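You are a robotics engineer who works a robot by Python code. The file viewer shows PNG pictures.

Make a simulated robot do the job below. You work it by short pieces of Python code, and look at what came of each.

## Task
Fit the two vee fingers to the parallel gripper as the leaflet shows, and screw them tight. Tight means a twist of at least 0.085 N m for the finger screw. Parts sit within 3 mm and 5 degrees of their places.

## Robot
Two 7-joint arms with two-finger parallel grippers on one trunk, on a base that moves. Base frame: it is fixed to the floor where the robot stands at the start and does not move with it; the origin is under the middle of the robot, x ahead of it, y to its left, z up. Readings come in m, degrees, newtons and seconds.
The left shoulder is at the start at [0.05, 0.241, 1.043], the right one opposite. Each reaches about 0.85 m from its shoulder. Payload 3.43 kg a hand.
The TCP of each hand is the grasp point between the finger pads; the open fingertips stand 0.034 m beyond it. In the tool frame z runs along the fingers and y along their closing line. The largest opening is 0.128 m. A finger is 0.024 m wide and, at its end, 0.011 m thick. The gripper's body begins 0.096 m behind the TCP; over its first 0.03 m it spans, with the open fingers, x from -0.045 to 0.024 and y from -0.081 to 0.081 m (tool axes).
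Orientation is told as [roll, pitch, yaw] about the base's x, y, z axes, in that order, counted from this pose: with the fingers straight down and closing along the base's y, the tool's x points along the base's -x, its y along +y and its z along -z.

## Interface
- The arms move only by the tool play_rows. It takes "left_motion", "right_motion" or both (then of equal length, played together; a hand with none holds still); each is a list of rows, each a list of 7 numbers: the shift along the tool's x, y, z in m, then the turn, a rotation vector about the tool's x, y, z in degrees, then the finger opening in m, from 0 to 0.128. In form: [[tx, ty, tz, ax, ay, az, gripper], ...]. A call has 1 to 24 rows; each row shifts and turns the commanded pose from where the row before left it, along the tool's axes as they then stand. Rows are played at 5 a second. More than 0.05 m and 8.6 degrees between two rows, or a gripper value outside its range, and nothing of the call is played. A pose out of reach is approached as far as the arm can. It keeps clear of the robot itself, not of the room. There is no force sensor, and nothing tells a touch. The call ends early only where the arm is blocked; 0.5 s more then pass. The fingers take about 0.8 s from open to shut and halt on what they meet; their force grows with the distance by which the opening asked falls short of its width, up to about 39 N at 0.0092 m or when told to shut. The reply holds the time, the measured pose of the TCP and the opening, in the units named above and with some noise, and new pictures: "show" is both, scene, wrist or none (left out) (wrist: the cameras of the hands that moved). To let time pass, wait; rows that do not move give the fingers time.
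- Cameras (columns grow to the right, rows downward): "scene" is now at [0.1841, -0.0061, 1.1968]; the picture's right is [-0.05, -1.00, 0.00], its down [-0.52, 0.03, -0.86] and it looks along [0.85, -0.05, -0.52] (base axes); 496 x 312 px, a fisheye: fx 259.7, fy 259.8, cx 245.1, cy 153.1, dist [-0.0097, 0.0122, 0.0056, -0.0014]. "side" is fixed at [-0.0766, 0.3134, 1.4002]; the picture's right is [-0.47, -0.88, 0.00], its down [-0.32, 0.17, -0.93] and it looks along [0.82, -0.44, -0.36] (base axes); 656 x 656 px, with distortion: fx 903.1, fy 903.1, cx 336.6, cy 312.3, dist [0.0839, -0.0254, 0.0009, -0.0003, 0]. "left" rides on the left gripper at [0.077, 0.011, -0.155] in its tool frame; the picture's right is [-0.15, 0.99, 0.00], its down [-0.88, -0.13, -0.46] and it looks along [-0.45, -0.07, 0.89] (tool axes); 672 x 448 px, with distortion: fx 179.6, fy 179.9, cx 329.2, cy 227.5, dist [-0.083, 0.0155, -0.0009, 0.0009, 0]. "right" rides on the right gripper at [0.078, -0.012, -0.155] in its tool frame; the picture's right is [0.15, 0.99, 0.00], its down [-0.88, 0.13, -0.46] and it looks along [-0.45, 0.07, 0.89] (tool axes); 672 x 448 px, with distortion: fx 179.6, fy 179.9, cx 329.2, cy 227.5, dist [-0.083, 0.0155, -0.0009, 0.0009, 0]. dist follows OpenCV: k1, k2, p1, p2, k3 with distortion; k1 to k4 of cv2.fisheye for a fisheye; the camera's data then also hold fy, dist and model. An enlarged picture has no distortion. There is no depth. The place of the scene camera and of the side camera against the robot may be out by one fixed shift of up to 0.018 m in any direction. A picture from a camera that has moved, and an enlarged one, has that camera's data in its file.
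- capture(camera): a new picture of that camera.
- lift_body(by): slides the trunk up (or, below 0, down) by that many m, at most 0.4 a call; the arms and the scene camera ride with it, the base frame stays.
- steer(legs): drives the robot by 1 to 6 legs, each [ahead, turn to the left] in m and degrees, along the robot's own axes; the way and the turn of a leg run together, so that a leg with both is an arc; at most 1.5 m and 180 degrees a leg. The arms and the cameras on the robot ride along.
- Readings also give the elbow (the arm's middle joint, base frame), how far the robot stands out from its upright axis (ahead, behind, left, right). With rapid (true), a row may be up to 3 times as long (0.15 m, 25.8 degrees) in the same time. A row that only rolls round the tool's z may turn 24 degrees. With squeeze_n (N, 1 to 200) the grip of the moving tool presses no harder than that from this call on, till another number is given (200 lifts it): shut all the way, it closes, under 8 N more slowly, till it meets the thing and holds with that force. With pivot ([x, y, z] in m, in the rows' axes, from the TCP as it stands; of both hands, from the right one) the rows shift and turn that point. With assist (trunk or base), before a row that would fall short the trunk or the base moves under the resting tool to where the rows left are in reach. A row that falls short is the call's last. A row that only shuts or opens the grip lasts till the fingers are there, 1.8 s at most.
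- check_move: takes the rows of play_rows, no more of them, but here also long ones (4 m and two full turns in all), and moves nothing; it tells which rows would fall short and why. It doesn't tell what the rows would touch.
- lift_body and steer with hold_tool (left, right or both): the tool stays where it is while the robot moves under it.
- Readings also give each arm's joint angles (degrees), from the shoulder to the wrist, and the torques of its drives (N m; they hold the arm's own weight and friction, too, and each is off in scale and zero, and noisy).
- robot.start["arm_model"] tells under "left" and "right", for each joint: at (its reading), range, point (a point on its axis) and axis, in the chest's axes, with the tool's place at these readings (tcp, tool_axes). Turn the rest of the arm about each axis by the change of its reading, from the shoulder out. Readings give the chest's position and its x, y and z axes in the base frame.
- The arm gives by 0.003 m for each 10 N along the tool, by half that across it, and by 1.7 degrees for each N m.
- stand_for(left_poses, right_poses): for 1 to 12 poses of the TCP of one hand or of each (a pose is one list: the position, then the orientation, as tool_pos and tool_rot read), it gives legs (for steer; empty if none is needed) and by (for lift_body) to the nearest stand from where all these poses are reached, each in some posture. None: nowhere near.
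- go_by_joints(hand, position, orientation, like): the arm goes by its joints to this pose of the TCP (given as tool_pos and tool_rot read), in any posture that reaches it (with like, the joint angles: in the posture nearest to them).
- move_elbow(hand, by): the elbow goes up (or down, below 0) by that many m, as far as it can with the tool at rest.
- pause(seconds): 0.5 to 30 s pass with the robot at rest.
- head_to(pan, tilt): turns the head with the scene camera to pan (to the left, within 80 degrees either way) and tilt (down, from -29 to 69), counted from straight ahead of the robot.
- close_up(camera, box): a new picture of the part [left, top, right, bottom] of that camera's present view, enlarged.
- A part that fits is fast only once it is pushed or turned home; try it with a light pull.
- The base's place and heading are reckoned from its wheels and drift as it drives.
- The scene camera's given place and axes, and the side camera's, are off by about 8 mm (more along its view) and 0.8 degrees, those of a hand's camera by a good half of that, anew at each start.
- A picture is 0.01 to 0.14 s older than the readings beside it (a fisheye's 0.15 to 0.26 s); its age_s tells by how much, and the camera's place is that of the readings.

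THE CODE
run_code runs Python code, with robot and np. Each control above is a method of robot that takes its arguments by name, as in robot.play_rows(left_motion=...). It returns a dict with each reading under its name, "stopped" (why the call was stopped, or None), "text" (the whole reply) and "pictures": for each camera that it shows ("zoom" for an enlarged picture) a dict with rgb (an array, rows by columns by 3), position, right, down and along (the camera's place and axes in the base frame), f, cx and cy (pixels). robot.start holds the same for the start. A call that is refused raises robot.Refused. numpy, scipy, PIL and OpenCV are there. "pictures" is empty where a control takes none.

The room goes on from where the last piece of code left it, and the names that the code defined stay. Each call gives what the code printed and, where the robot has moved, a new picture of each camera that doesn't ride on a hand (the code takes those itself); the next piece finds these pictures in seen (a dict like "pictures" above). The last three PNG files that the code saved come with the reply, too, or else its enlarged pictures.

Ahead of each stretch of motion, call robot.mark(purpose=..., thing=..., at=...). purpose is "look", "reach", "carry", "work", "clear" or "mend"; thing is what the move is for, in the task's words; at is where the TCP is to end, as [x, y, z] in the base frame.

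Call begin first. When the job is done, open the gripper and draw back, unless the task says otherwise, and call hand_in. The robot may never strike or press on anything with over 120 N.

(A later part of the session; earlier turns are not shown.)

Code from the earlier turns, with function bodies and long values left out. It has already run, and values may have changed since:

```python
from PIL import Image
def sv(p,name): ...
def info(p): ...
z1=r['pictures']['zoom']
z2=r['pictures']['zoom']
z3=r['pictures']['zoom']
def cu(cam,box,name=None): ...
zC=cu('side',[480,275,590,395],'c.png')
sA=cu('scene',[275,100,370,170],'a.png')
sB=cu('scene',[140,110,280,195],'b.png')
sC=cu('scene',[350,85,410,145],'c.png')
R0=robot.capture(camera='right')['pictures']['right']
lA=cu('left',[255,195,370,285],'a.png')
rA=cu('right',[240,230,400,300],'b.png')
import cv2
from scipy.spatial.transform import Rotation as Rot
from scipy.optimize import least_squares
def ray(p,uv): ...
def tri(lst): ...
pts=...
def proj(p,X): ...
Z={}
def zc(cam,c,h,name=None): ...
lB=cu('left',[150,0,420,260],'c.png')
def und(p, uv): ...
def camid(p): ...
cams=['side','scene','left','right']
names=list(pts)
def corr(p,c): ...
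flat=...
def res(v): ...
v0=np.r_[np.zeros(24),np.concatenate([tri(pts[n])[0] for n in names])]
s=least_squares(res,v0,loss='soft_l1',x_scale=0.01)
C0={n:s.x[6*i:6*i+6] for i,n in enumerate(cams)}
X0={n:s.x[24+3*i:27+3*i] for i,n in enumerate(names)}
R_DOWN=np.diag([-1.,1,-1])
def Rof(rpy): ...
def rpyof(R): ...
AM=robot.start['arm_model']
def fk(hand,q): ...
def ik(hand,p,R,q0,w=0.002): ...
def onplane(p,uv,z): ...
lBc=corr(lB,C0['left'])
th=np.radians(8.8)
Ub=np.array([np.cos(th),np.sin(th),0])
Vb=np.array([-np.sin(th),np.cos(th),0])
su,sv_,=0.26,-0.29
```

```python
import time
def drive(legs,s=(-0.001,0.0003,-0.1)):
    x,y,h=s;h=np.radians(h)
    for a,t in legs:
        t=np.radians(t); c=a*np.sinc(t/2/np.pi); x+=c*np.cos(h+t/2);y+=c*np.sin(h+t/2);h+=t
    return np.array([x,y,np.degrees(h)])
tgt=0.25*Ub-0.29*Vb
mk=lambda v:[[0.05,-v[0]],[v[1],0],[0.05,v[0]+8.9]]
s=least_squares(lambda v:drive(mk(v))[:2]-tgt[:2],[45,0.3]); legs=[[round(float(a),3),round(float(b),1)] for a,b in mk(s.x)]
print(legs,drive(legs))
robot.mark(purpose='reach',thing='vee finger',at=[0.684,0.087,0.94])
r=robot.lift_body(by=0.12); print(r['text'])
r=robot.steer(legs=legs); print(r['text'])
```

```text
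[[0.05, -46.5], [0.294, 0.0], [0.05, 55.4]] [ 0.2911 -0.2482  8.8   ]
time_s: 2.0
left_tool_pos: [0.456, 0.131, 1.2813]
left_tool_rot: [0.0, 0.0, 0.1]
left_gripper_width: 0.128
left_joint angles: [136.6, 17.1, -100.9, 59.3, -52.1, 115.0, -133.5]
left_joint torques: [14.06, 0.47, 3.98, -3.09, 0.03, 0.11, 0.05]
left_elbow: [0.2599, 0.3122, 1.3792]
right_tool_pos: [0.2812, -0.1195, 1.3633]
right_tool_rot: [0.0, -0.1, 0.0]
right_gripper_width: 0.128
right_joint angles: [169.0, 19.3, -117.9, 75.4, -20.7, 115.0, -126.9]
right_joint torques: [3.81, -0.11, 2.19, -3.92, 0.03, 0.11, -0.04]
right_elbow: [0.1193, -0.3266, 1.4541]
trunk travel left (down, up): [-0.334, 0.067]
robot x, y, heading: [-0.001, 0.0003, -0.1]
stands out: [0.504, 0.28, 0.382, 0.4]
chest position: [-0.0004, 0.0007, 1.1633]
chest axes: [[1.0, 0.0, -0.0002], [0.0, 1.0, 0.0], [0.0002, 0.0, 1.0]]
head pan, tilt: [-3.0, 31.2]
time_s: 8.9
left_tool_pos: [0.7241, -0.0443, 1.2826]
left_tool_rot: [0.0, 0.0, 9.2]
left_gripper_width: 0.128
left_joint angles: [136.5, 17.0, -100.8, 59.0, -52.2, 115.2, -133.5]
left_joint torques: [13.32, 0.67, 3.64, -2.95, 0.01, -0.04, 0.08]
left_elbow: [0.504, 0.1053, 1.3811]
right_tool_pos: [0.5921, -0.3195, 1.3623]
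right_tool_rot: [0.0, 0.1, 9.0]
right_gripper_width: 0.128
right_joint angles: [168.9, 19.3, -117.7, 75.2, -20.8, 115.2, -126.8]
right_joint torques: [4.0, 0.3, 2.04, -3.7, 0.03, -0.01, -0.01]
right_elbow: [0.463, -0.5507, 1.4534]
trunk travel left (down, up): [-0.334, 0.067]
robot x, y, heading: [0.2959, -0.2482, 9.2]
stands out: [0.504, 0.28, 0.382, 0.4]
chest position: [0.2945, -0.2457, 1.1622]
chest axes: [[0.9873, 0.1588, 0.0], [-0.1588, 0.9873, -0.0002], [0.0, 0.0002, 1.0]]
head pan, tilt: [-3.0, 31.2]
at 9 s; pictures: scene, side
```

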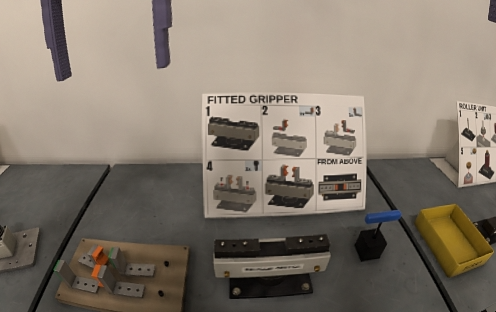

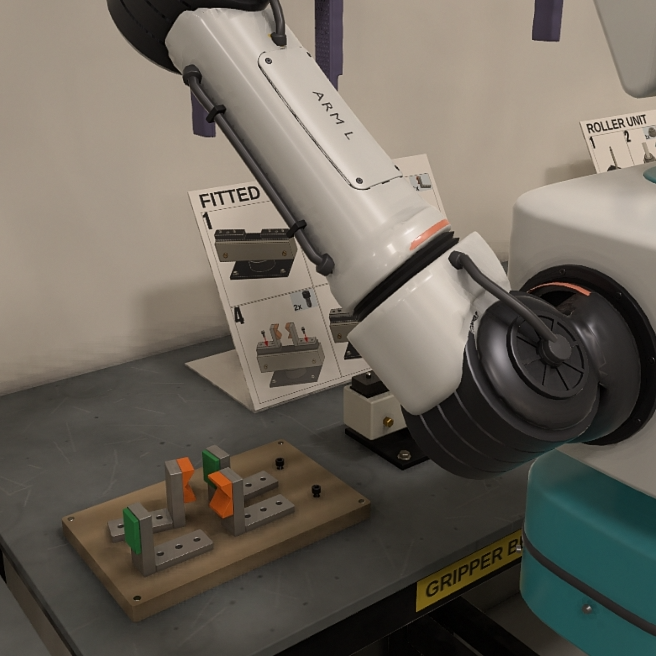

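```python
robot.mark(purpose='look',thing='parallel gripper',at=[0.724,-0.044,1.283])
r=robot.head_to(pan=0,tilt=52); print(r['text']); last=r
S=r['pictures']['scene']; print(info(S))
def rawpix(p,X):
    d=np.asarray(X,float)-p['position']; c=np.array([d@p['right'],d@p['down'],d@p['along']])
    K=np.array([[p['f'],0,p['cx']],[0,p.get('fy',p['f']),p['cy']],[0,0,1]])
    if p.get('model')=='radial': return cv2.projectPoints(c[None],np.zeros(3),np.zeros(3),K,np.array(p['dist']))[0][0,0]
    return cv2.fisheye.projectPoints(c[None,None],np.zeros(3),np.zeros(3),K,np.array(p['dist']))[0][0,0]
def look(cam,X,h=None,name=None,raw=None):
    raw=raw or robot.capture(camera=cam)['pictures'][cam]
    c=rawpix(raw,X); H,W=raw['rgb'].shape[:2]
    if cam=='scene': hx=hy=h or 41
    elif cam=='side': hx=hy=h or 55
    else: hx=h or 56; hy=hx*2/3
    cx=min(max(c[0],hx),W-hx); cy=min(max(c[1],hy),H-hy)
    return cu(cam,[float(cx-hx),float(cy-hy),float(cx+hx),float(cy+hy)],name)
P={}
P['s1JL']=look('scene',X0['hL'],name='a.png'); P['s1JR']=look('scene',X0['hR'],name='b.png'); P['s1tray']=look('scene',(X0['O2a']+X0['O1a'])/2+[0,0,0.02],h=50,name='c.png')
for k in P: print(k,P[k]['f'])
```

```text
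time_s: 10.1
left_tool_pos: [0.7241, -0.0443, 1.2827]
left_tool_rot: [0.0, 0.0, 9.3]
left_gripper_width: 0.128
left_joint angles: [136.5, 17.0, -100.8, 59.0, -52.2, 115.2, -133.5]
left_joint torques: [13.32, 1.07, 3.5, -3.15, -0.02, 0.02, 0.07]
left_elbow: [0.504, 0.1053, 1.3811]
right_tool_pos: [0.5922, -0.3195, 1.3622]
right_tool_rot: [0.0, 0.1, 9.0]
right_gripper_width: 0.128
right_joint angles: [168.9, 19.3, -117.7, 75.2, -20.8, 115.2, -126.8]
right_joint torques: [3.87, 0.01, 2.07, -3.73, 0.04, 0.0, -0.01]
right_elbow: [0.463, -0.5507, 1.4534]
trunk travel left (down, up): [-0.334, 0.067]
robot x, y, heading: [0.296, -0.2482, 9.3]
stands out: [0.504, 0.28, 0.382, 0.4]
chest position: [0.2946, -0.2458, 1.1623]
chest axes: [[0.9873, 0.1591, 0.0], [-0.1591, 0.9873, 0.0], [0.0, 0.0, 1.0]]
head pan, tilt: [-0.1, 52.0]
{'position': array([ 0.4557, -0.2202,  1.2787]), 'right': array([ 0.1576, -0.9875,  0.    ]), 'down': array([-0.7784, -0.1242, -0.6153]), 'along': array([ 0.6076,  0.097 , -0.7883]), 'f': 259.7, 'cx': 245.1, 'cy': 153.1, 'fy': 259.8, 'dist': array([-0.0097,  0.0122,  0.0056, -0.0014]), 'model': 'fisheye', 'age_s': 0.232, 'rgb': (312, 496, 3)}
s1JL 1534.8
s1JR 1366.9
s1tray 925.2
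at 10 s; pictures: scene, side, a.png, b.png, c.png
```

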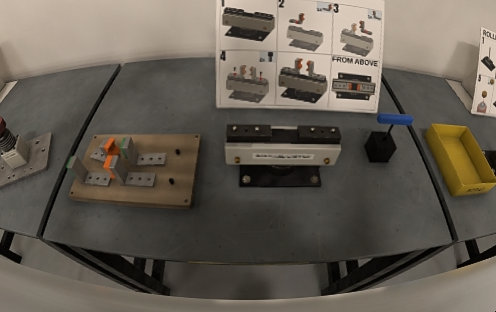

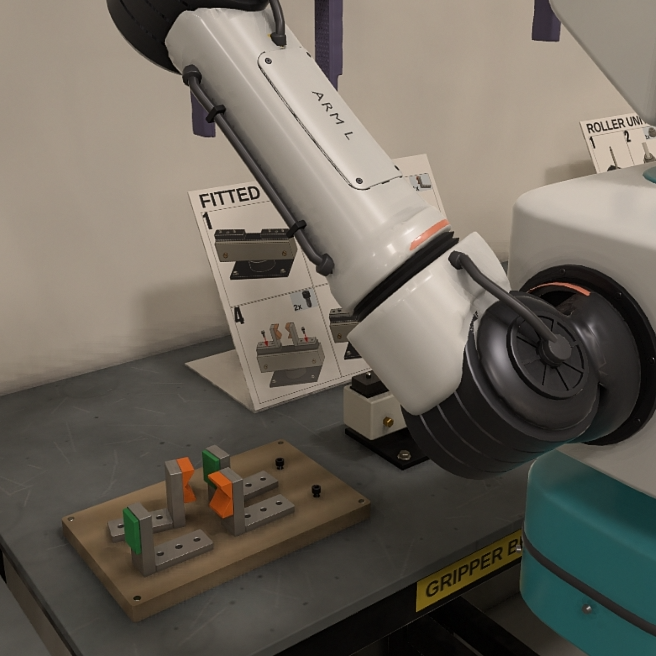

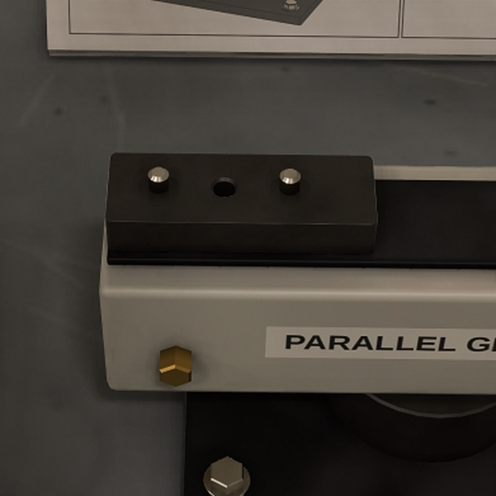

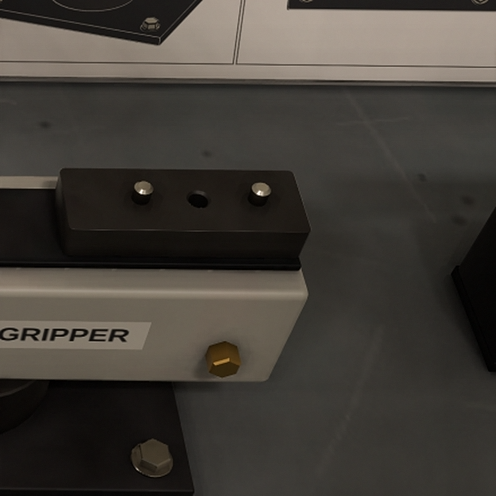

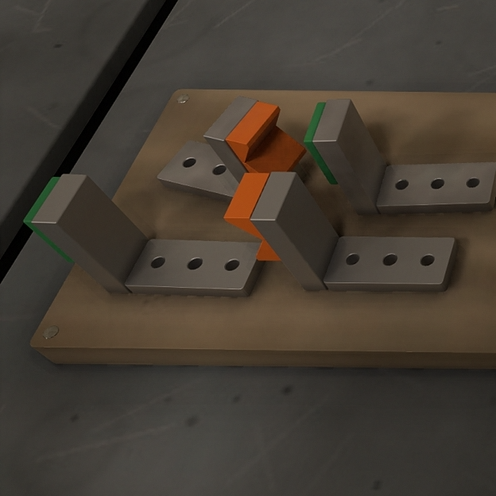

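```python
rawL=robot.capture(camera='left')['pictures']['left']; rawR=robot.capture(camera='right')['pictures']['right']
P['l1tray']=look('left',np.array([0.675,0.03,0.876]),h=58,name='a.png',raw=rawL)
P['r1grip']=look('right',(X0['hL']+X0['hR'])/2,h=56,name='b.png',raw=rawR)
P['s1scr']=look('scene',(X0['S1']+X0['S2'])/2,h=41,name='c.png')
for k in P: print(k,P[k]['f'])
```

```text
s1JL 1534.8
s1JR 1366.9
s1tray 925.2
l1tray 969.2
r1grip 1063.2
s1scr 1403.3
at 10 s; pictures: a.png, b.png, c.png
```

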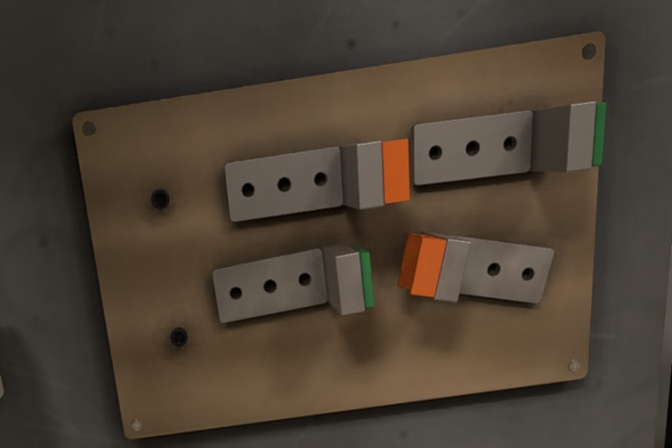

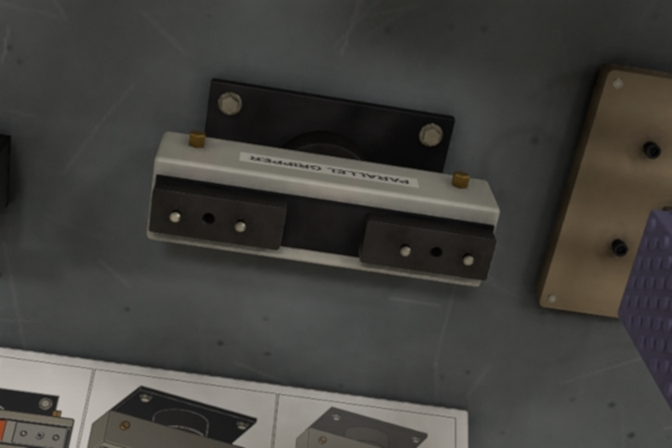

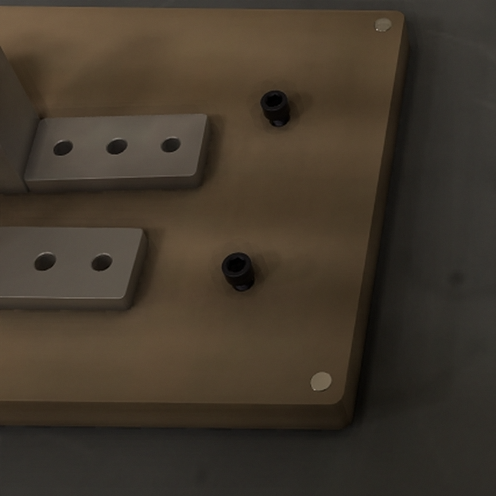

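```python
from scipy.ndimage import map_coordinates, gaussian_filter
def circ(p,uv,z,rad,sign=1,span=0.35,n=48,normal=None):
    # refine centre of a horizontal circle (radius rad, height z); sign=1: dark inside
    g=gaussian_filter(p['rgb'].astype(float).mean(2),0.7)
    uv=np.array(uv,float); a=np.linspace(0,2*np.pi,n,endpoint=False); D=np.c_[np.cos(a),np.sin(a),0*a]
    for it in range(3):
        X=onplane(p,uv,z); rr=np.linspace(rad*(1-span),rad*(1+span),29)
        q=proj(p,X+D[:,None,:]*rr[None,:,None]); v=map_coordinates(g,[q[...,1],q[...,0]],order=1,mode='nearest')
        d=sign*np.gradient(v,axis=1); k=d.argmax(1); w=np.clip(d.max(1),0,None); w=np.clip(w/(np.median(w)+1e-9),0,1.5)
        re=rr[k]
        s=least_squares(lambda c:(D[:,0]*c[0]+D[:,1]*c[1]+c[2]-re*1000)*w,[0,0,rad*1000],loss='cauchy',f_scale=0.12)
        uv=proj(p,X+np.r_[s.x[:2]/1000,0])
    return uv,s.x[2]
def tiles(items,name,h=22,k=5,cols=6,gain=1.0):
    T=[]
    for p,uv,lab in items:
        M=np.array([[k,0,-k*uv[0]+k*h],[0,k,-k*uv[1]+k*h]],float)
        im=np.clip(p['rgb'].astype(float)*gain,0,255).astype(np.uint8)
        t=cv2.warpAffine(im,M,(2*h*k,2*h*k),flags=cv2.INTER_CUBIC)
        cv2.drawMarker(t,(h*k,h*k),(255,0,0),cv2.MARKER_CROSS,14,1); cv2.putText(t,lab,(2,12),0,0.42,(255,255,0),1); T.append(t)
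    while len(T)%cols: T.append(np.zeros_like(T[0]))
    Image.fromarray(np.vstack([np.hstack(T[i:i+cols]) for i in range(0,len(T),cols)])).save(name)
OBS=[]   # (pic, group, point, uv, sigma)
for n,l in pts.items():
    for p,uv in l:
        OBS.append([p,{'side':'side','scene':'scene0','left':'left0','right':'right0'}[camid(p)],n,np.array(uv,float),1.0])
def add(key,grp,d,sig=0.7,hole=None):
    p=P[key]; out=[]
    for n,uv in d.items():
        s=sig
        if hole and (n[:2] in('G1','G2','O1','O2') and n[2] in 'abc'):
            uv,rr=circ(p,uv,0.8765,0.0033); s=0.4; out.append((p,uv,n+' %.2f'%rr))
        else: out.append((p,uv,n))
        OBS.append([p,grp,n,np.array(uv,float),s])
    return out
T=[]
T+=add('l1tray','left',dict(G1a=(510,143),G1b=(473,148),G1c=(435,152),O2a=(321,179),O2b=(284,184),O2c=(248,190),G2a=(305,279),G2b=(270,286),G2c=(236,293),O1b=(493,269),O1c=(528,274),rivNL=(589,51),rivNR=(88.5,128.5),rivFR=(136,425),rivFL=(574,366)),hole=1)
T+=add('s1tray','scene',dict(G1a=(157,262),G1b=(195,263),G1c=(232,264),O2a=(352,259),O2b=(390,259.5),O2c=(428,260),G2a=(402,184),G2b=(437,184),G2c=(472,183),O1b=(219,169),O1c=(190,163),rivNL=(51,332),rivFL=(182,99)),hole=1)
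T+=add('s1scr','scene',dict(O2b=(45,261),O2c=(101,262),G2a=(63,147),G2b=(117,146),G2c=(171,144),rivNR=(321,381),rivFR=(383,24),S1=(236,263),S2=(274,99)),hole=1)
T+=add('s1JL','scene',dict(pL1=(158,173),hL=(224,187),pL2=(290,175),boltNL=(226,473)))
T+=add('s1JR','scene',dict(pR2=(143,187),hR=(198,199),pR1=(261,188),boltNR=(154,454)))
T+=add('r1grip','right',dict(pL1=(469,260),hL=(436,252),pL2=(405,251),pR2=(240,227),hR=(208.5,218),pR1=(175,217),boltNL=(431,135),boltNR=(229,104),rivNR=(618,83),rivFR=(553,298)))
tiles(T[:30],'a.png',h=18,k=5,gain=1.5); tiles(T[30:],'b.png',h=18,k=5,gain=1.8)
```

```text
at 10 s; pictures: a.png, b.png
```

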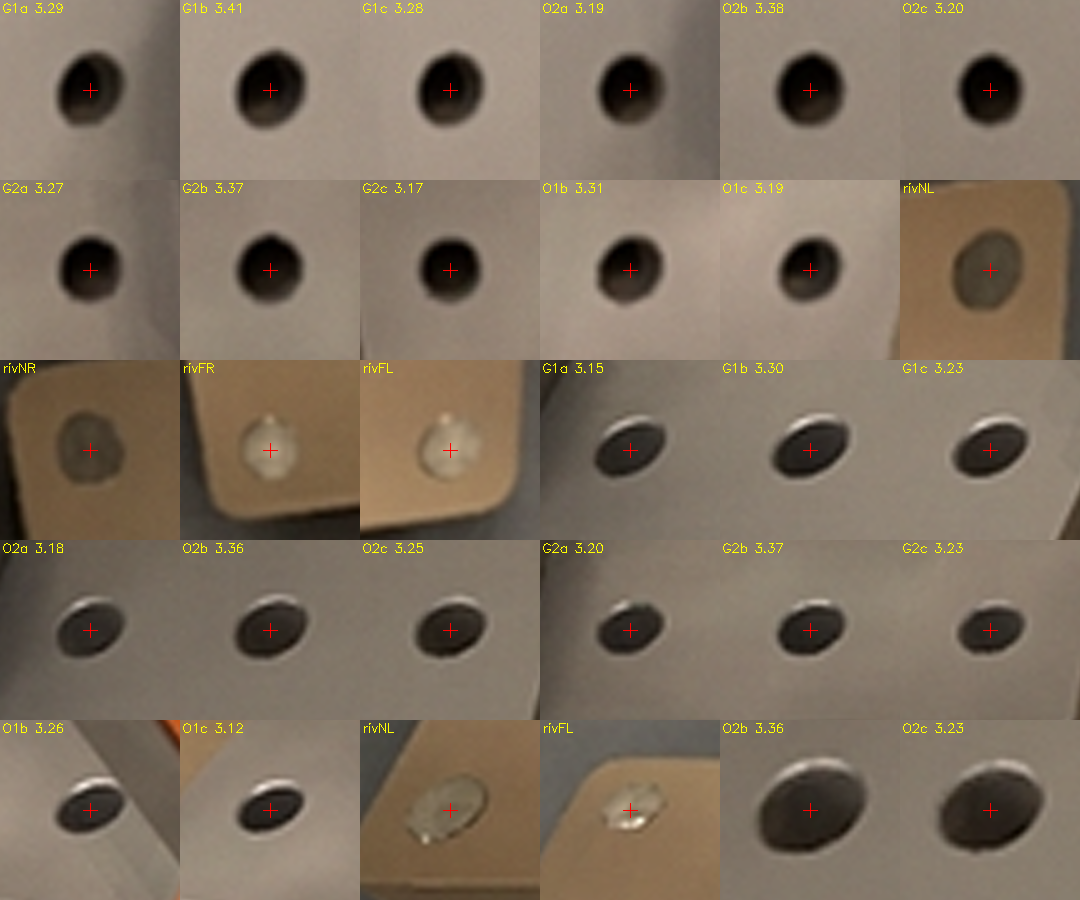

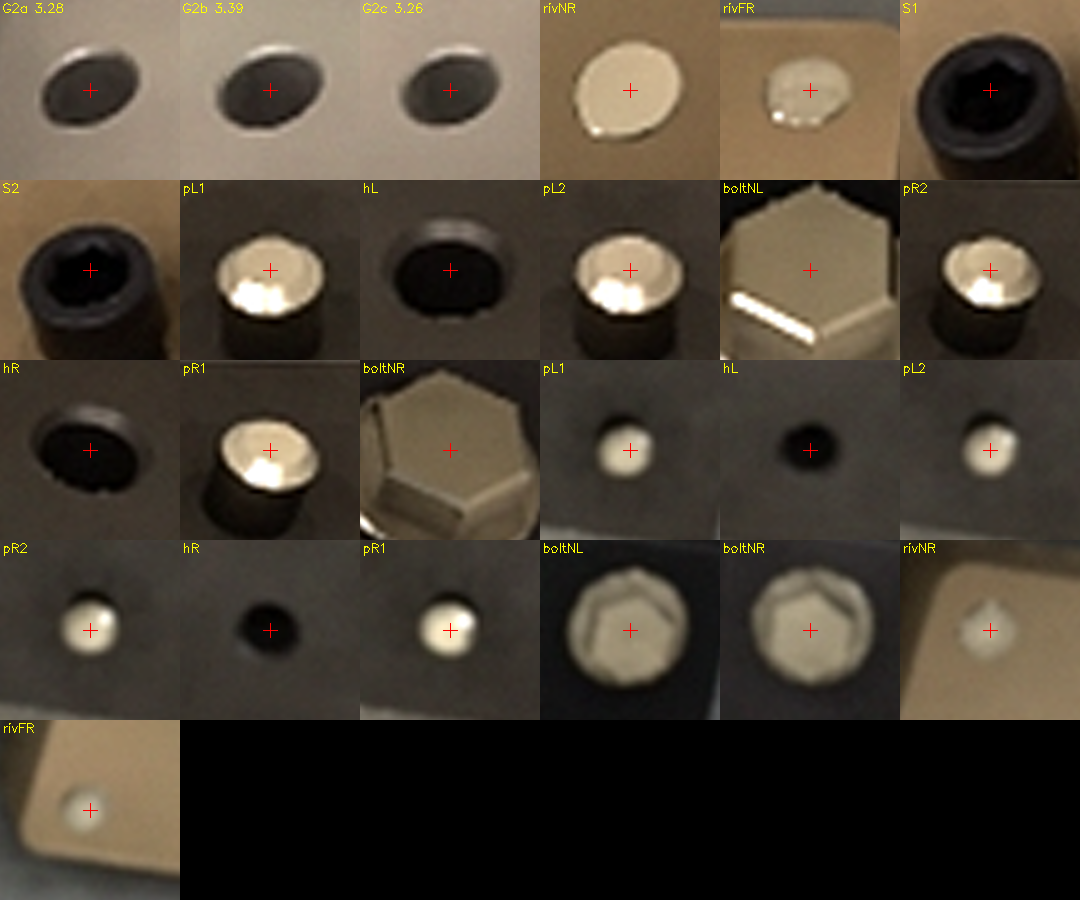

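```python
flat=[['rivNL','rivNR','rivFR','rivFL'],['G1a','G1b','G1c','O2a','O2b','O2c','O1a','O1b','O1c','G2a','G2b','G2c'],['pL1','pL2','pR1','pR2'],['hL','hR'],['boltNL','boltNR'],['O1t1','O1t2','O1t3','O2t1','O2t2','O2t3'],['S1','S2']]
above=[('pL1','hL','pL2'),('pR1','hR','pR2'),('O1a','O1b','O1c'),('O2a','O2b','O2c'),('G1a','G1b','G1c'),('G2a','G2b','G2c')]
GR=['side','scene0','scene','left','right']
XW=dict(X0); CM={g:np.zeros(6) for g in GR}; PRE=np.zeros(3); PO={}
TOOLPTS={}  # name -> initial tool-frame coords, for points that ride on a hand; obs carry (R,t) of that hand
EXTRA=[]
def posekey(p,g): return (g,)+tuple(np.round(p['position'],4))
def BA(verbose=True):
    global PRE
    names=sorted({o[2] for o in OBS}); ni={n:i for i,n in enumerate(names)}
    for n in names:
        if n not in XW:
            l=[(o[0],o[3]) for o in OBS if o[2]==n]; XW[n]=tri(l)[0] if len(l)>1 else onplane(l[0][0],l[0][1],0.9)
    pk=sorted({posekey(o[0],o[1]) for o in OBS if o[1] in('left','right','left0','right0')}); pi={k:i for i,k in enumerate(pk)}
    gi=np.array([GR.index({'left0':'left','right0':'right'}.get(o[1],o[1])) for o in OBS]); pre=np.array([o[1] in('side','scene0','left0','right0') for o in OBS])
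    pj=np.array([pi.get(posekey(o[0],o[1]),len(pk)) for o in OBS]); xi=np.array([ni[o[2]] for o in OBS])
    Rm=np.array([np.stack([o[0]['right'],o[0]['down'],o[0]['along']],1) for o in OBS]); Rm=Rot.from_matrix(Rm).as_matrix()
    Pm=np.array([o[0]['position'] for o in OBS]); F=np.array([o[0]['f'] for o in OBS]); Cc=np.array([[o[0]['cx'],o[0]['cy']] for o in OBS])
    UV=np.array([o[3] for o in OBS]); SG=np.array([o[4] for o in OBS])
    TR=np.array([o[5][0] if len(o)>5 else np.eye(3) for o in OBS]); TT=np.array([o[5][1] if len(o)>5 else np.zeros(3) for o in OBS])
    nG=len(GR)*6; nP=len(pk)*6; c0=np.array([0.7,-0.15,0])
    def unpack(v): return v[:nG].reshape(-1,6),v[nG:nG+3],v[nG+3:nG+3+nP].reshape(-1,6),v[nG+3+nP:].reshape(-1,3)
    def rep(v):
        C,pr,Po,X=unpack(v); Xo=np.einsum('nij,nj->ni',TR,X[xi])+TT
        Xp=(Xo-c0)@Rot.from_rotvec([0,0,pr[2]]).as_matrix().T+c0+[pr[0],pr[1],0]; Xo=np.where(pre[:,None],Xp,Xo)
        c=C[gi]+np.vstack([Po,np.zeros(6)])[pj]
        d=np.einsum('nji,nj->ni',Rm,Xo-Pm)-c[:,:3]; d=Rot.from_rotvec(-c[:,3:]).apply(d)
        return Cc+F[:,None]*d[:,:2]/d[:,2:]-UV
    sp=np.array([[.012]*3+[.012]*3]*3+[[.003]*3+[.006]*3]*2)
    def f(v):
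        C,pr,Po,X=unpack(v); e=rep(v)/SG[:,None]; e=e/np.sqrt(np.sqrt(1+(e/2.5)**2))
        r=[e.ravel(),(C/sp).ravel(),pr/[.01,.01,.02],(Po/([.0002]*3+[.0007]*3)).ravel()]
        for g in flat:
            zs=X[[ni[n] for n in g if n in ni],2]; r.append((zs-zs.mean())/0.0002)
        for a,b,c in above: r.append((X[ni[a],:2]+X[ni[c],:2]-2*X[ni[b],:2])/0.0002)
        Xd={n:X[i] for n,i in ni.items()}
        for fn in EXTRA: r.append(np.atleast_1d(fn(Xd)))
        r.append((X-Xi).ravel()/0.2)
        return np.concatenate(r)
    Xi=np.array([XW[n] for n in names])
    v0=np.r_[np.concatenate([CM[g] for g in GR]),PRE,np.concatenate([PO.get(k,np.zeros(6)) for k in pk]),Xi.ravel()]
    s=least_squares(f,v0,x_scale=1e-3,method='lm'); C,PRE,Po,X=unpack(s.x)
    cov=np.linalg.inv(s.jac.T@s.jac); sC,_,_,sX=unpack(np.sqrt(np.diag(cov)))
    for i,g in enumerate(GR): CM[g]=C[i]
    for k in pk: PO[k]=Po[pi[k]]
    for n in names: XW[n]=X[ni[n]]
    e=np.linalg.norm(rep(s.x),axis=1)
    if verbose:
        print('cost',round(s.cost,1),'n',len(OBS),'pre',PRE*[1000,1000,57.3],'max pose off',np.abs(Po[:,:3]).max().round(5),np.degrees(np.abs(Po[:,3:]).max()).round(3))
        for i,g in enumerate(GR): print(g,(C[i,:3]*1000).round(2),np.degrees(C[i,3:]).round(2),'+-',(sC[i,:3]*1000).round(2),np.degrees(sC[i,3:]).round(2))
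        print('bad',[(o[1],o[2],round(x,1)) for o,x in zip(OBS,e) if x/o[4]>2.5])
    return {n:sX[ni[n]] for n in names}
def show(sd,ns):
    for n in ns: print(n,(XW[n]*1000).round(1),(sd[n]*1000).round(2))
def cc(p,g):
    q=corr(p,CM[g]+PO.get(posekey(p,g),0))
    if g=='side':
        c0=np.array([0.7,-0.15,0]); Rz=Rot.from_rotvec([0,0,-PRE[2]]).as_matrix()
        q['position']=Rz@(q['position']-c0-[PRE[0],PRE[1],0])+c0
        for k in('right','down','along'): q[k]=Rz@q[k]
    return q
sd=BA(); show(sd,sorted(sd))
```

```text
cost 47.1 n 153 pre [-6.2115  1.8637  0.1675] max pose off 0.0001 0.043
side [1.48 2.9  0.02] [-0.12  0.06  0.05] +- [3.5  3.19 4.31] [0.12 0.22 0.12]
scene0 [ 6.74 14.83 -8.79] [ 0.13  0.37 -0.21] +- [2.81 3.69 2.33] [0.22 0.22 0.14]
scene [ 9.15 16.51 -6.34] [ 0.57  0.13 -0.18] +- [2.4  3.12 2.16] [0.14 0.16 0.17]
left [0.17 1.75 0.15] [-0.49  0.08  0.08] +- [2.4  2.36 2.17] [0.18 0.18 0.19]
right [ 1.09  0.7  -0.11] [ 0.06  0.16 -0.08] +- [2.42 2.38 2.22] [0.18 0.17 0.19]
bad [('scene0', 'pR2', np.float64(3.1))]
G1a [637.6 119.2 877. ] [2.61 3.5  4.92]
G1b [639.9 100.4 877. ] [2.58 3.39 4.92]
G1c [642.2  81.6 877.1] [2.56 3.28 4.92]
G2a [703.8  18.6 877. ] [2.53 2.97 4.93]
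G2b [707.6   0.1 877. ] [2.51 2.89 4.93]
G2c [711.3 -18.4 877. ] [2.5  2.81 4.93]
O1a [695.2 101.7 877. ] [2.64 3.42 4.93]
O1b [697.3 120.5 877. ] [2.65 3.53 4.93]
O1c [699.3 139.3 877. ] [2.68 3.65 4.93]
O1t1 [680.6  91.6 930.4] [2.63 3.32 4.59]
O1t2 [679.4  80.2 930.4] [2.61 3.26 4.59]
O1t3 [707.7  88.6 930.5] [2.7  3.32 4.6 ]
O2a [655.2  23.5 877. ] [2.49 2.97 4.92]
O2b [657.9   4.8 877. ] [2.47 2.88 4.92]
O2c [660.7 -13.9 877. ] [2.45 2.8  4.92]
O2t1 [640.3  32.6 930.4] [2.49 2.98 4.59]
O2t2 [638.5  44.3 930.5] [2.5  3.04 4.59]
O2t3 [667.   36.4 930.4] [2.53 3.02 4.59]
S1 [666.  -59.5 879.7] [2.43 2.63 4.91]
S2 [735.  -49.4 879.7] [2.55 2.72 4.92]
boltNL [ 703.4 -193.6  864.4] [2.45 2.39 5.02]
boltNR [ 722.3 -323.8  864.4] [2.52 2.57 5.02]
hL [ 744.7 -185.7  950.9] [2.46 2.39 4.44]
hR [ 764.2 -319.4  951. ] [2.55 2.56 4.44]
keyhole [ 818.2 -475.5  900.5] [5.59 5.15 5.41]
keyneck [ 814.8 -472.3  952.2] [4.95 4.67 4.83]
pL1 [ 741.8 -167.1  956.5] [2.46 2.4  4.4 ]
pL2 [ 747.5 -204.4  956.4] [2.47 2.39 4.4 ]
pR1 [ 767.  -338.1  956.5] [2.57 2.61 4.4 ]
pR2 [ 761.5 -300.7  956.5] [2.54 2.51 4.4 ]
rivFL [748.4 177.2 869.2] [2.86 3.95 4.99]
rivFR [785.9 -73.9 869.2] [2.69 2.69 4.99]
rivNL [596.4 153.8 869.3] [2.71 3.72 4.98]
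rivNR [634.  -96.6 869.2] [2.42 2.51 4.98]
at 10 s; pictures: none, as the robot has not moved
```

```python
def pose(r,hand):
    return np.array(r[hand+'_tool_pos']),Rof(r[hand+'_tool_rot'])
r=robot.capture(camera='left'); print([k for k in r]); 
pL,RL=pose(last,'left'); pR,RR=pose(last,'right')
print((rawL['position']-pL)@RL, np.stack([rawL['right'],rawL['down'],rawL['along']])@RL)
print((rawR['position']-pR)@RR, np.stack([rawR['right'],rawR['down'],rawR['along']])@RR)
for h,raw,p,R in(('left',rawL,pL,RL),('right',rawR,pR,RR)):
    for s_,nm in((1,'p'),(-1,'m')):
        z=look(h,p+R@np.array([0,s_*0.066,0.02]),raw=raw); P[h[0]+'tip128'+nm]=z
def ov(p,Xs,name=None,col=(255,0,0),gain=1.0,k=1):
    im=np.clip(p['rgb'].astype(float)*gain,0,255).astype(np.uint8).copy()
    if k>1: im=cv2.resize(im,None,fx=k,fy=k,interpolation=cv2.INTER_CUBIC)
    for X in Xs:
        uv=(proj(p,X)+0.5)*k-0.5; cv2.drawMarker(im,(int(round(uv[0])),int(round(uv[1]))),col,cv2.MARKER_CROSS,9,1)
    if name: Image.fromarray(im).save(name)
    return im
ims=[]
for h,p,R in(('l',pL,RL),('r',pR,RR)):
    row=[]
    for s_,nm in((-1,'m'),(1,'p')):
        row.append(ov(P[h+'tip128'+nm],[p+R@np.array([x,s_*y,0.034]) for x in(-.012,.012) for y in(.064,.075)],gain=1.4))
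    ims.append(np.hstack(row))
Image.fromarray(ims[0]).save('a.png'); Image.fromarray(ims[1]).save('b.png')
```

```text
['stopped', 'text', 'taken', 'pictures']
[ 0.0773  0.0119 -0.1569] [[-0.146   0.9893 -0.0009]
 [-0.8798 -0.1302 -0.4572]
 [-0.4525 -0.066   0.8894]]
[ 0.0794 -0.0122 -0.1555] [[ 0.1483  0.9889 -0.0004]
 [-0.8796  0.1318 -0.4571]
 [-0.452   0.0683  0.8894]]
at 10 s; pictures: a.png, b.png
```

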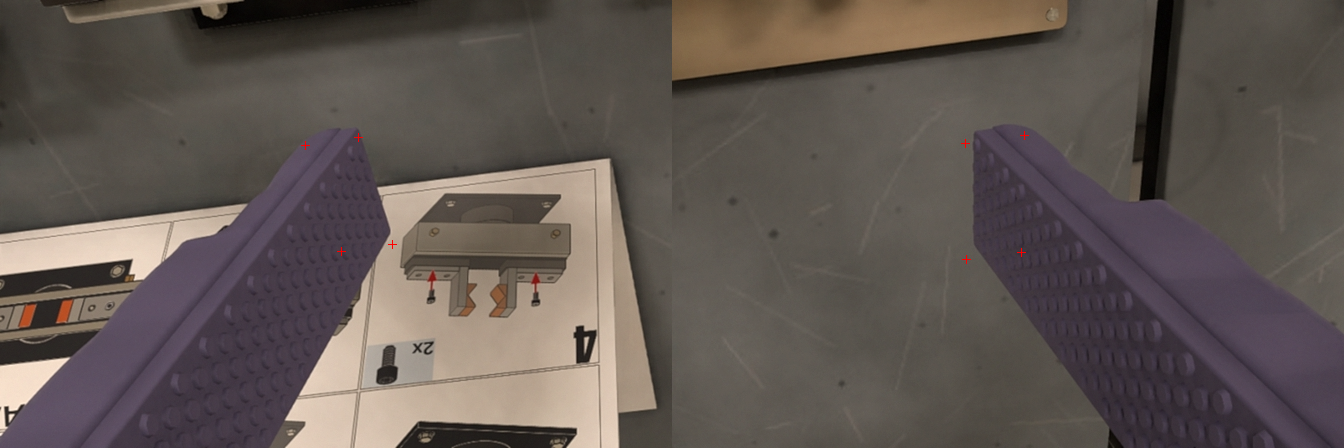

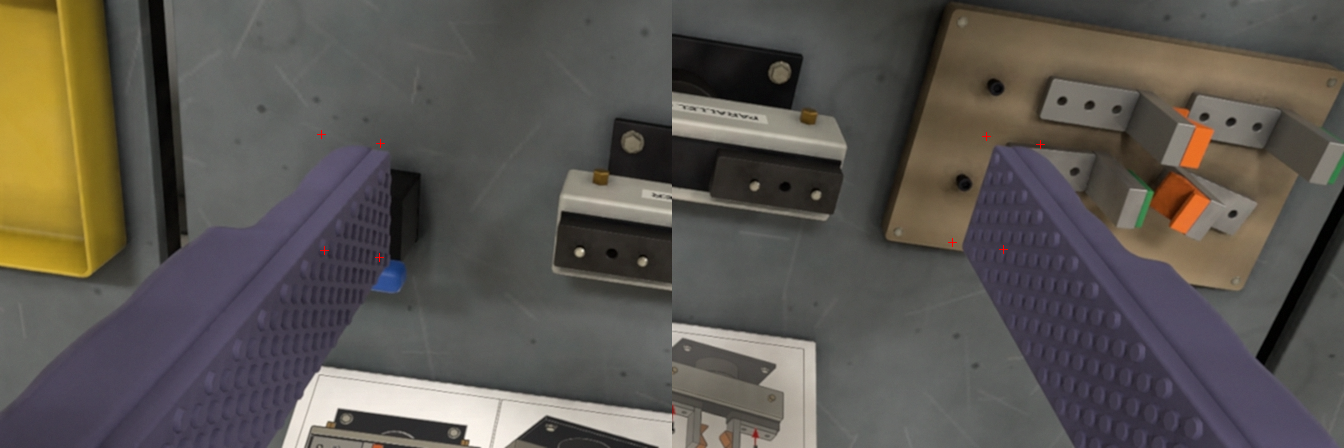

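```python
from scipy.interpolate import PchipInterpolator
CMD={'left':pose(last,'left'),'right':pose(last,'right')}; GRIP={'left':0.128,'right':0.128}
def rows_from(hand,poses,gs,start=None):
    p,R=start or CMD[hand]; rows=[]
    for (p2,R2),g in zip(poses,gs):
        rows.append([float(x) for x in np.r_[R.T@(p2-p),np.degrees(Rot.from_matrix(R.T@R2).as_rotvec()),g]]); p,R=p2,R2
    return rows
def plan(hand,wps,n=None,g=None,vmax=0.04,wmax=8.0,gspan=(0,1)):
    # wps: list of (pos, yaw) ; smooth eased path from the commanded pose, tool kept straight down
    p0,R0=CMD[hand]; e0=rpyof(R0); y0=e0[2]
    W=np.array([np.r_[p0,e0]]+[np.r_[p,(np.r_[0,0,y] if np.isscalar(y) else y)] for p,y in wps],float)
    W[0,5]=YAW[hand]
    seg=np.maximum(np.linalg.norm(np.diff(W[:,:3],axis=0),axis=1)/vmax,np.abs(np.diff(W[:,5]))/wmax)+1e-6
    s=np.r_[0,np.cumsum(seg)]; f=PchipInterpolator(s,W) if len(W)>2 else (lambda t:W[0]+np.outer(t/s[-1],W[1]-W[0]))
    N=n or max(1,int(np.ceil(s[-1]))+1)
    while True:
        t=(np.arange(N)+0.5)/N; v=np.minimum(1,np.minimum(t,1-t)*N/2.0+0.1) if N>2 else np.ones(N); tt=np.cumsum(v)/v.sum()
        Q=f(tt*s[-1]); poses=[(q[:3],Rof(q[3:])) for q in Q]
        g1=GRIP[hand] if g is None else g
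        gs=GRIP[hand]+(g1-GRIP[hand])*np.clip((np.arange(1,N+1)/N-gspan[0])/(gspan[1]-gspan[0]),0,1)
        rows=rows_from(hand,poses,gs); A=np.array(rows)
        if np.linalg.norm(A[:,:3],axis=1).max()<0.0495 and np.linalg.norm(A[:,3:6],axis=1).max()<8.55: break
        N+=1
    return dict(hand=hand,rows=rows,end=poses[-1],yaw=Q[-1,5],g=g1)
YAW={'left':9.3,'right':9.0}
LOG=[]
def play(*pls,**kw):
    global last
    n=max(len(p['rows']) for p in pls)
    R_={p['hand']:p['rows']+[[0.]*6+[float(p['g'])]]*(n-len(p['rows'])) for p in pls}
    for i in range(0,n,24):
        last=robot.play_rows(**{h+'_motion':v[i:i+24] for h,v in R_.items()},**kw); LOG.append(last)
        if last['stopped']: print('STOPPED',last['stopped'],last['text']); break
    for p in pls:
        h=p['hand']; CMD[h]=p['end']; YAW[h]=p['yaw']; GRIP[h]=p['g']
        pm,Rm=pose(last,h)
        print(h,'t',last['time_s'],'pos',pm,'rot',last[h+'_tool_rot'],'err mm',((pm-CMD[h][0])*1000).round(1),'w',last[h+'_gripper_width'],'q',last[h+'_joint angles'],'tau',last[h+'_joint torques'],'chest z',last['chest position'][2])
    return last
def chk(p): return robot.check_move(**{p['hand']+'_motion':p['rows'][:24]})['text']
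dO1=XW['O1c']-XW['O1a']; dO1[2]=0; dO1/=np.linalg.norm(dO1); yO1=np.degrees(np.arctan2(dO1[1],dO1[0]))
cO1=(XW['O1t2']+XW['O1t3'])/2; print(cO1,yO1,(XW['O1b']-cO1)@dO1)
pl=plan('left',[(np.r_[cO1[:2],1.02],yO1)],g=0.05); print(len(pl['rows']),chk(pl))
```

```text
[0.6936 0.0844 0.9305] 83.75845209442842 0.03624660093923709
11 every row is in reach
at 10 s; pictures: scene, side
```

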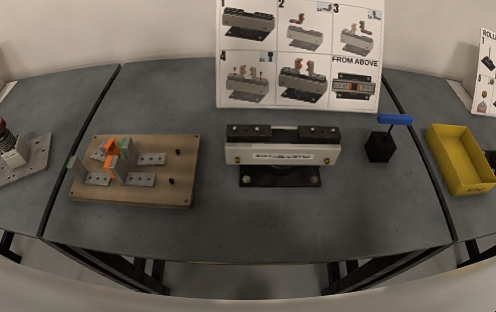

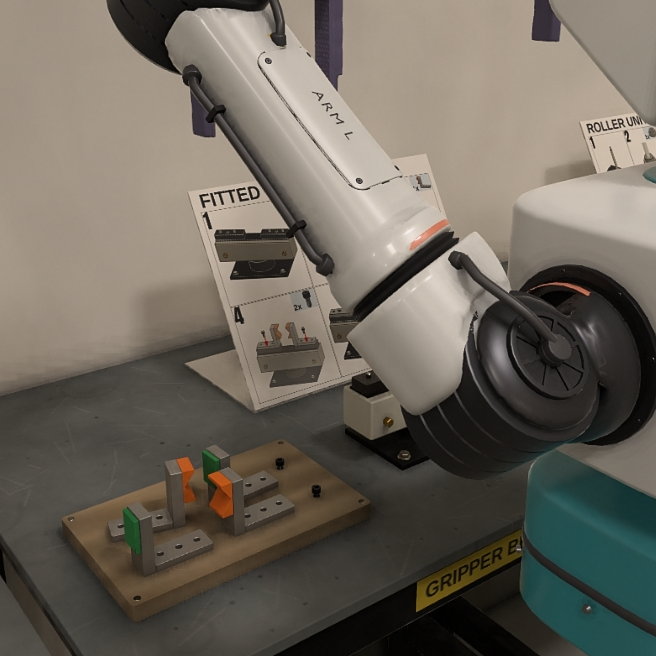

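```python
robot.mark(purpose='reach',thing='left vee finger',at=[float(cO1[0]),float(cO1[1]),0.94])
play(pl)
rawL=robot.capture(camera='left')['pictures']['left']; sv(rawL,'c.png')
P['l2a']=look('left',XW['O1a']+[-0.015,0,0.02],name='a.png',raw=rawL)
P['l2b']=look('left',(XW['O2b']+XW['S2'])/2,name='b.png',raw=rawL)
T2=pose(last,'left'); print(rawL['position'],(rawL['position']-T2[0])@T2[1])
```

```text
left t 12.7 pos [0.6928 0.0855 1.0194] rot [-0.1, 0.1, 83.7] err mm [-0.8  1.1 -0.6] w 0.05 q [129.7, 48.9, -124.8, 103.9, -66.3, 81.6, -60.0] tau [12.67, -3.1, 5.31, -2.1, -0.05, -0.07, 0.05] chest z 1.1623
[0.6735 0.0105 1.1759] [ 0.0769  0.0107 -0.1564]
at 13 s; pictures: scene, side, c.png, a.png, b.png
```

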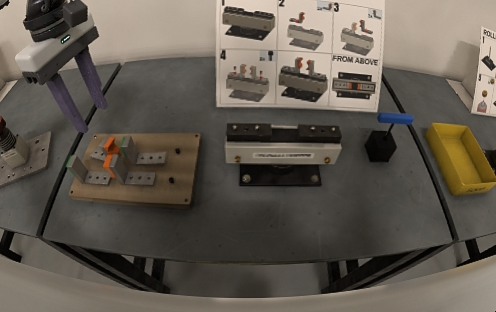

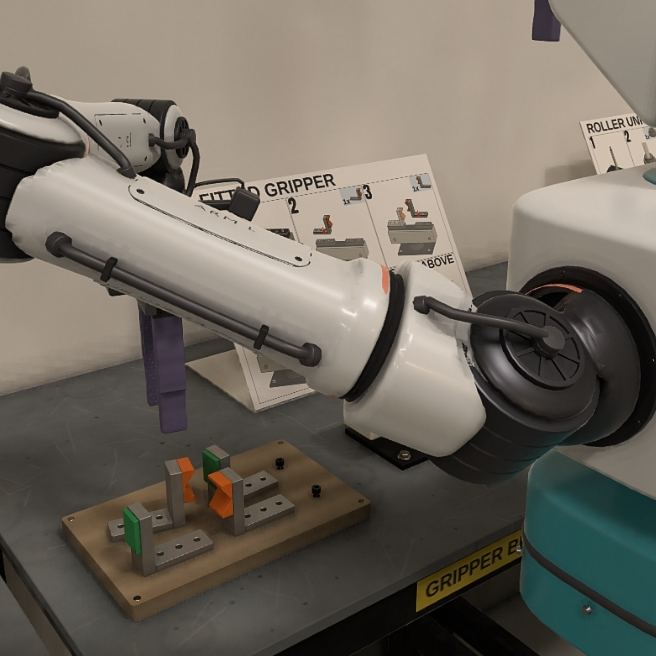

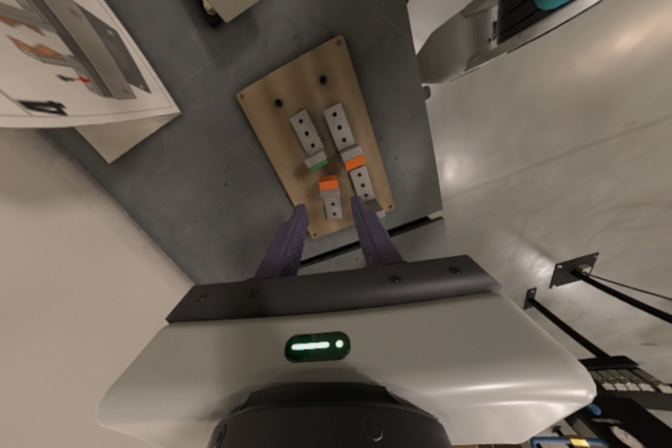

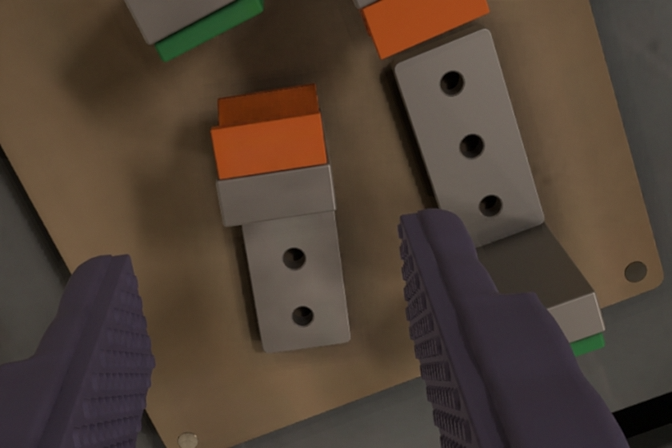

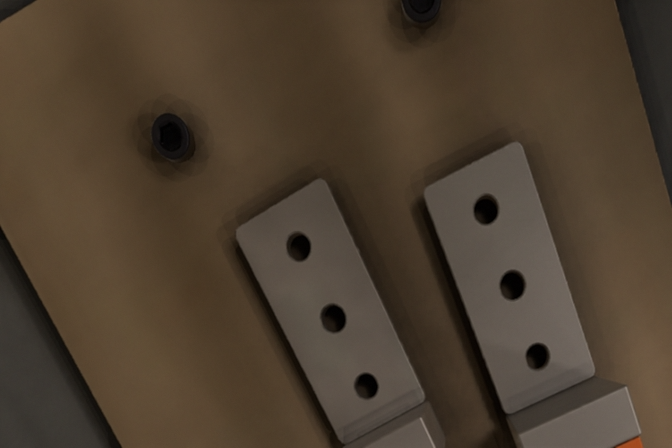

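```python
T=[]
T+=add('l2a','left',dict(O1b=(294,258),O1c=(302,316),G1c=(452,83),G1b=(471,146),G1a=(490,205),rivNL=(635.5,271.5),rivFL=(188,440),O1t1=(334.5,210),O1t2=(330,165.5),O1t3=(224,226)),hole=1)
T+=add('l2b','left',dict(G2c=(299,246),G2b=(333,318),G2a=(366,385),O2c=(486,209),O2b=(512,285),O2a=(538,356),S2=(169,135)),hole=1)
tiles(T,'a.png',h=22,k=4,gain=1.6)
tip=T2[0]+T2[1]@[0,0,0.03]
P['side2tip']=look('side',tip,h=55,name='b.png'); P['s2tip']=look('scene',tip,h=41,name='c.png')
sd=BA(); show(sd,['O1b','O1c','O1t1','O1t2','O1t3','S1','S2','hL','hR'])
```

```text
cost 55.3 n 170 pre [-4.3696  1.001   0.1895] max pose off 0.0001 0.043
side [ 3.13  3.05 -2.25] [-0.19  0.08 -0.04] +- [2.66 2.71 1.64] [0.11 0.21 0.11]
scene0 [ 9.53 16.65 -9.34] [ 0.06  0.39 -0.26] +- [1.93 2.85 1.56] [0.21 0.22 0.13]
scene [11.67 18.87 -6.83] [ 0.51  0.17 -0.2 ] +- [1.2  1.79 1.77] [0.13 0.15 0.16]
left [-0.99  0.58  0.07] [-0.52 -0.01  0.02] +- [1.09 1.22 1.96] [0.11 0.14 0.18]
right [-1.14 -0.31 -1.29] [ 0.18  0.07 -0.09] +- [1.78 1.99 2.  ] [0.16 0.15 0.18]
bad [('scene0', 'pR2', np.float64(3.1))]
O1b [696.8 119.3 872.9] [0.79 0.71 2.36]
O1c [698.8 138.3 872.9] [0.83 0.73 2.36]
O1t1 [680.2  90.4 926.8] [0.79 0.68 2.31]
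O1t2 [678.7  79.2 926.9] [0.77 0.67 2.31]
O1t3 [707.3  87.5 926.9] [0.81 0.71 2.32]
S1 [665.2 -61.8 875.9] [0.72 0.62 2.38]
S2 [734.5 -51.5 875.9] [0.72 0.68 2.38]
hL [ 744.5 -188.7  947.6] [0.94 0.76 2.31]
hR [ 764.2 -323.2  947.7] [1.3  0.95 2.32]
at 13 s; pictures: a.png, b.png, c.png
```

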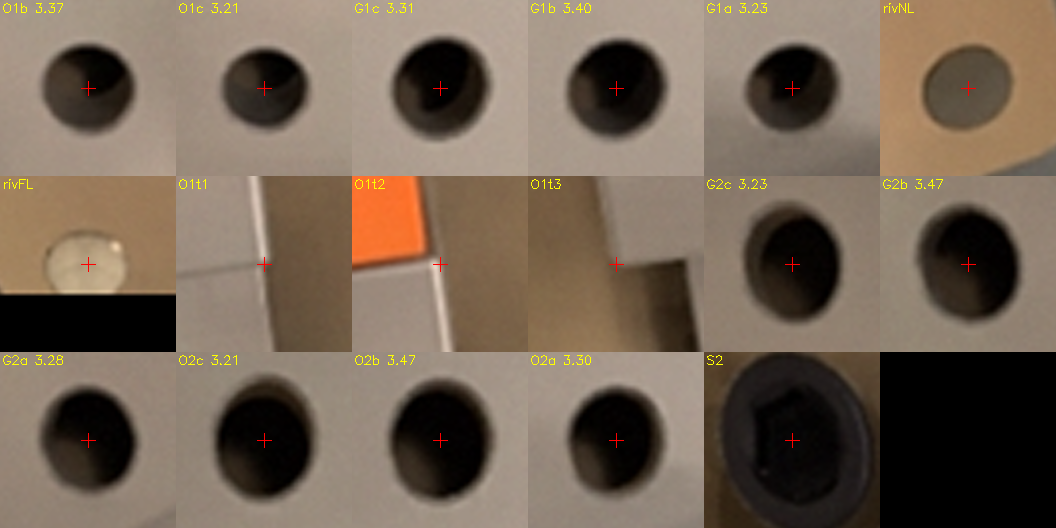

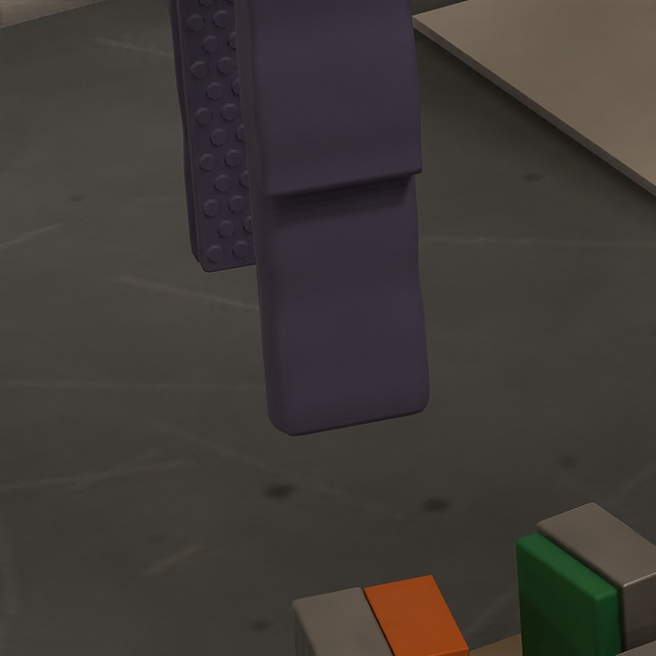

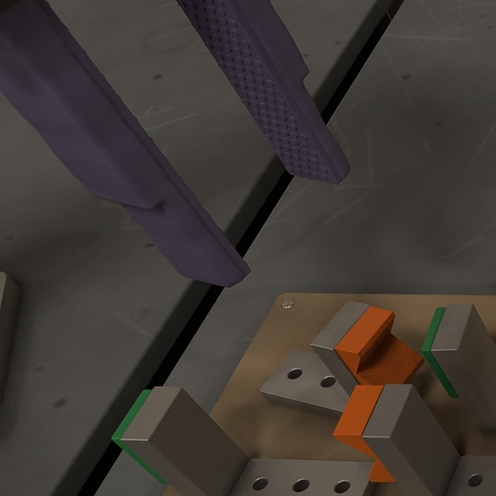

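```python
def camR(p): return Rot.from_matrix(np.stack([p['right'],p['down'],p['along']],1)).as_matrix()
MNT={'left':(np.array([0.0771,0.0117,-0.1566]),RL.T@camR(P['l1tray'])),'right':(np.array([0.0787,-0.0114,-0.1552]),RR.T@camR(P['r1grip']))}
def toolpose(hand,p):
    R=camR(p)@MNT[hand][1].T; return p['position']-R@MNT[hand][0],R
def addtip(key,grp,hand,tp,w,d,sig=1.5):
    t,R=tp; out=[]
    for n,uv in d.items():   # n: finger sign + corner sign, e.g. 'mp'
        s=1 if n[0]=='p' else -1; nm=hand[0]+'tip_'+n
        XW.setdefault(nm,np.array([0.012 if n[1]=='p' else -0.012,0,0.034]))
        OBS.append([P[key],grp,nm,np.array(uv,float),sig,(R,t+R@[0,s*w/2,0])]); out.append((P[key],uv,key+n))
    return out
tp1=toolpose('left',P['l1tray']); tp2=toolpose('left',P['l2a']); tr1=toolpose('right',P['r1grip']); print(tp2[0],rpyof(tp2[1]))
T=[]
T+=addtip('ltip128m','left','left',tp1,0.128,dict(mp=(357,129),mm=(390,232)))
T+=addtip('ltip128p','left','left',tp1,0.128,dict(pp=(302,132),pm=(302,243)))
T+=addtip('l2a','left','left',tp2,0.05,dict(mp=(128,255),mm=(153,362),pp=(400,215)))
T+=addtip('side2tip','side','left',tp2,0.05,dict(mm=(203,271)),sig=2)
T+=addtip('s2tip','scene','left',tp2,0.05,dict(mm=(290,174),mp=(338,184),pp=(250,269)))
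T+=addtip('rtip128m','right','right',tr1,0.128,dict(mp=(389,152),mm=(390,255)))
T+=addtip('rtip128p','right','right',tr1,0.128,dict(pp=(323,147),pm=(293,255)))
tiles(T,'a.png',h=22,k=4,gain=2.0)
```

```text
[0.6936 0.0849 1.0189] [-0.0715  0.3335 83.7322]
at 13 s; pictures: a.png
```

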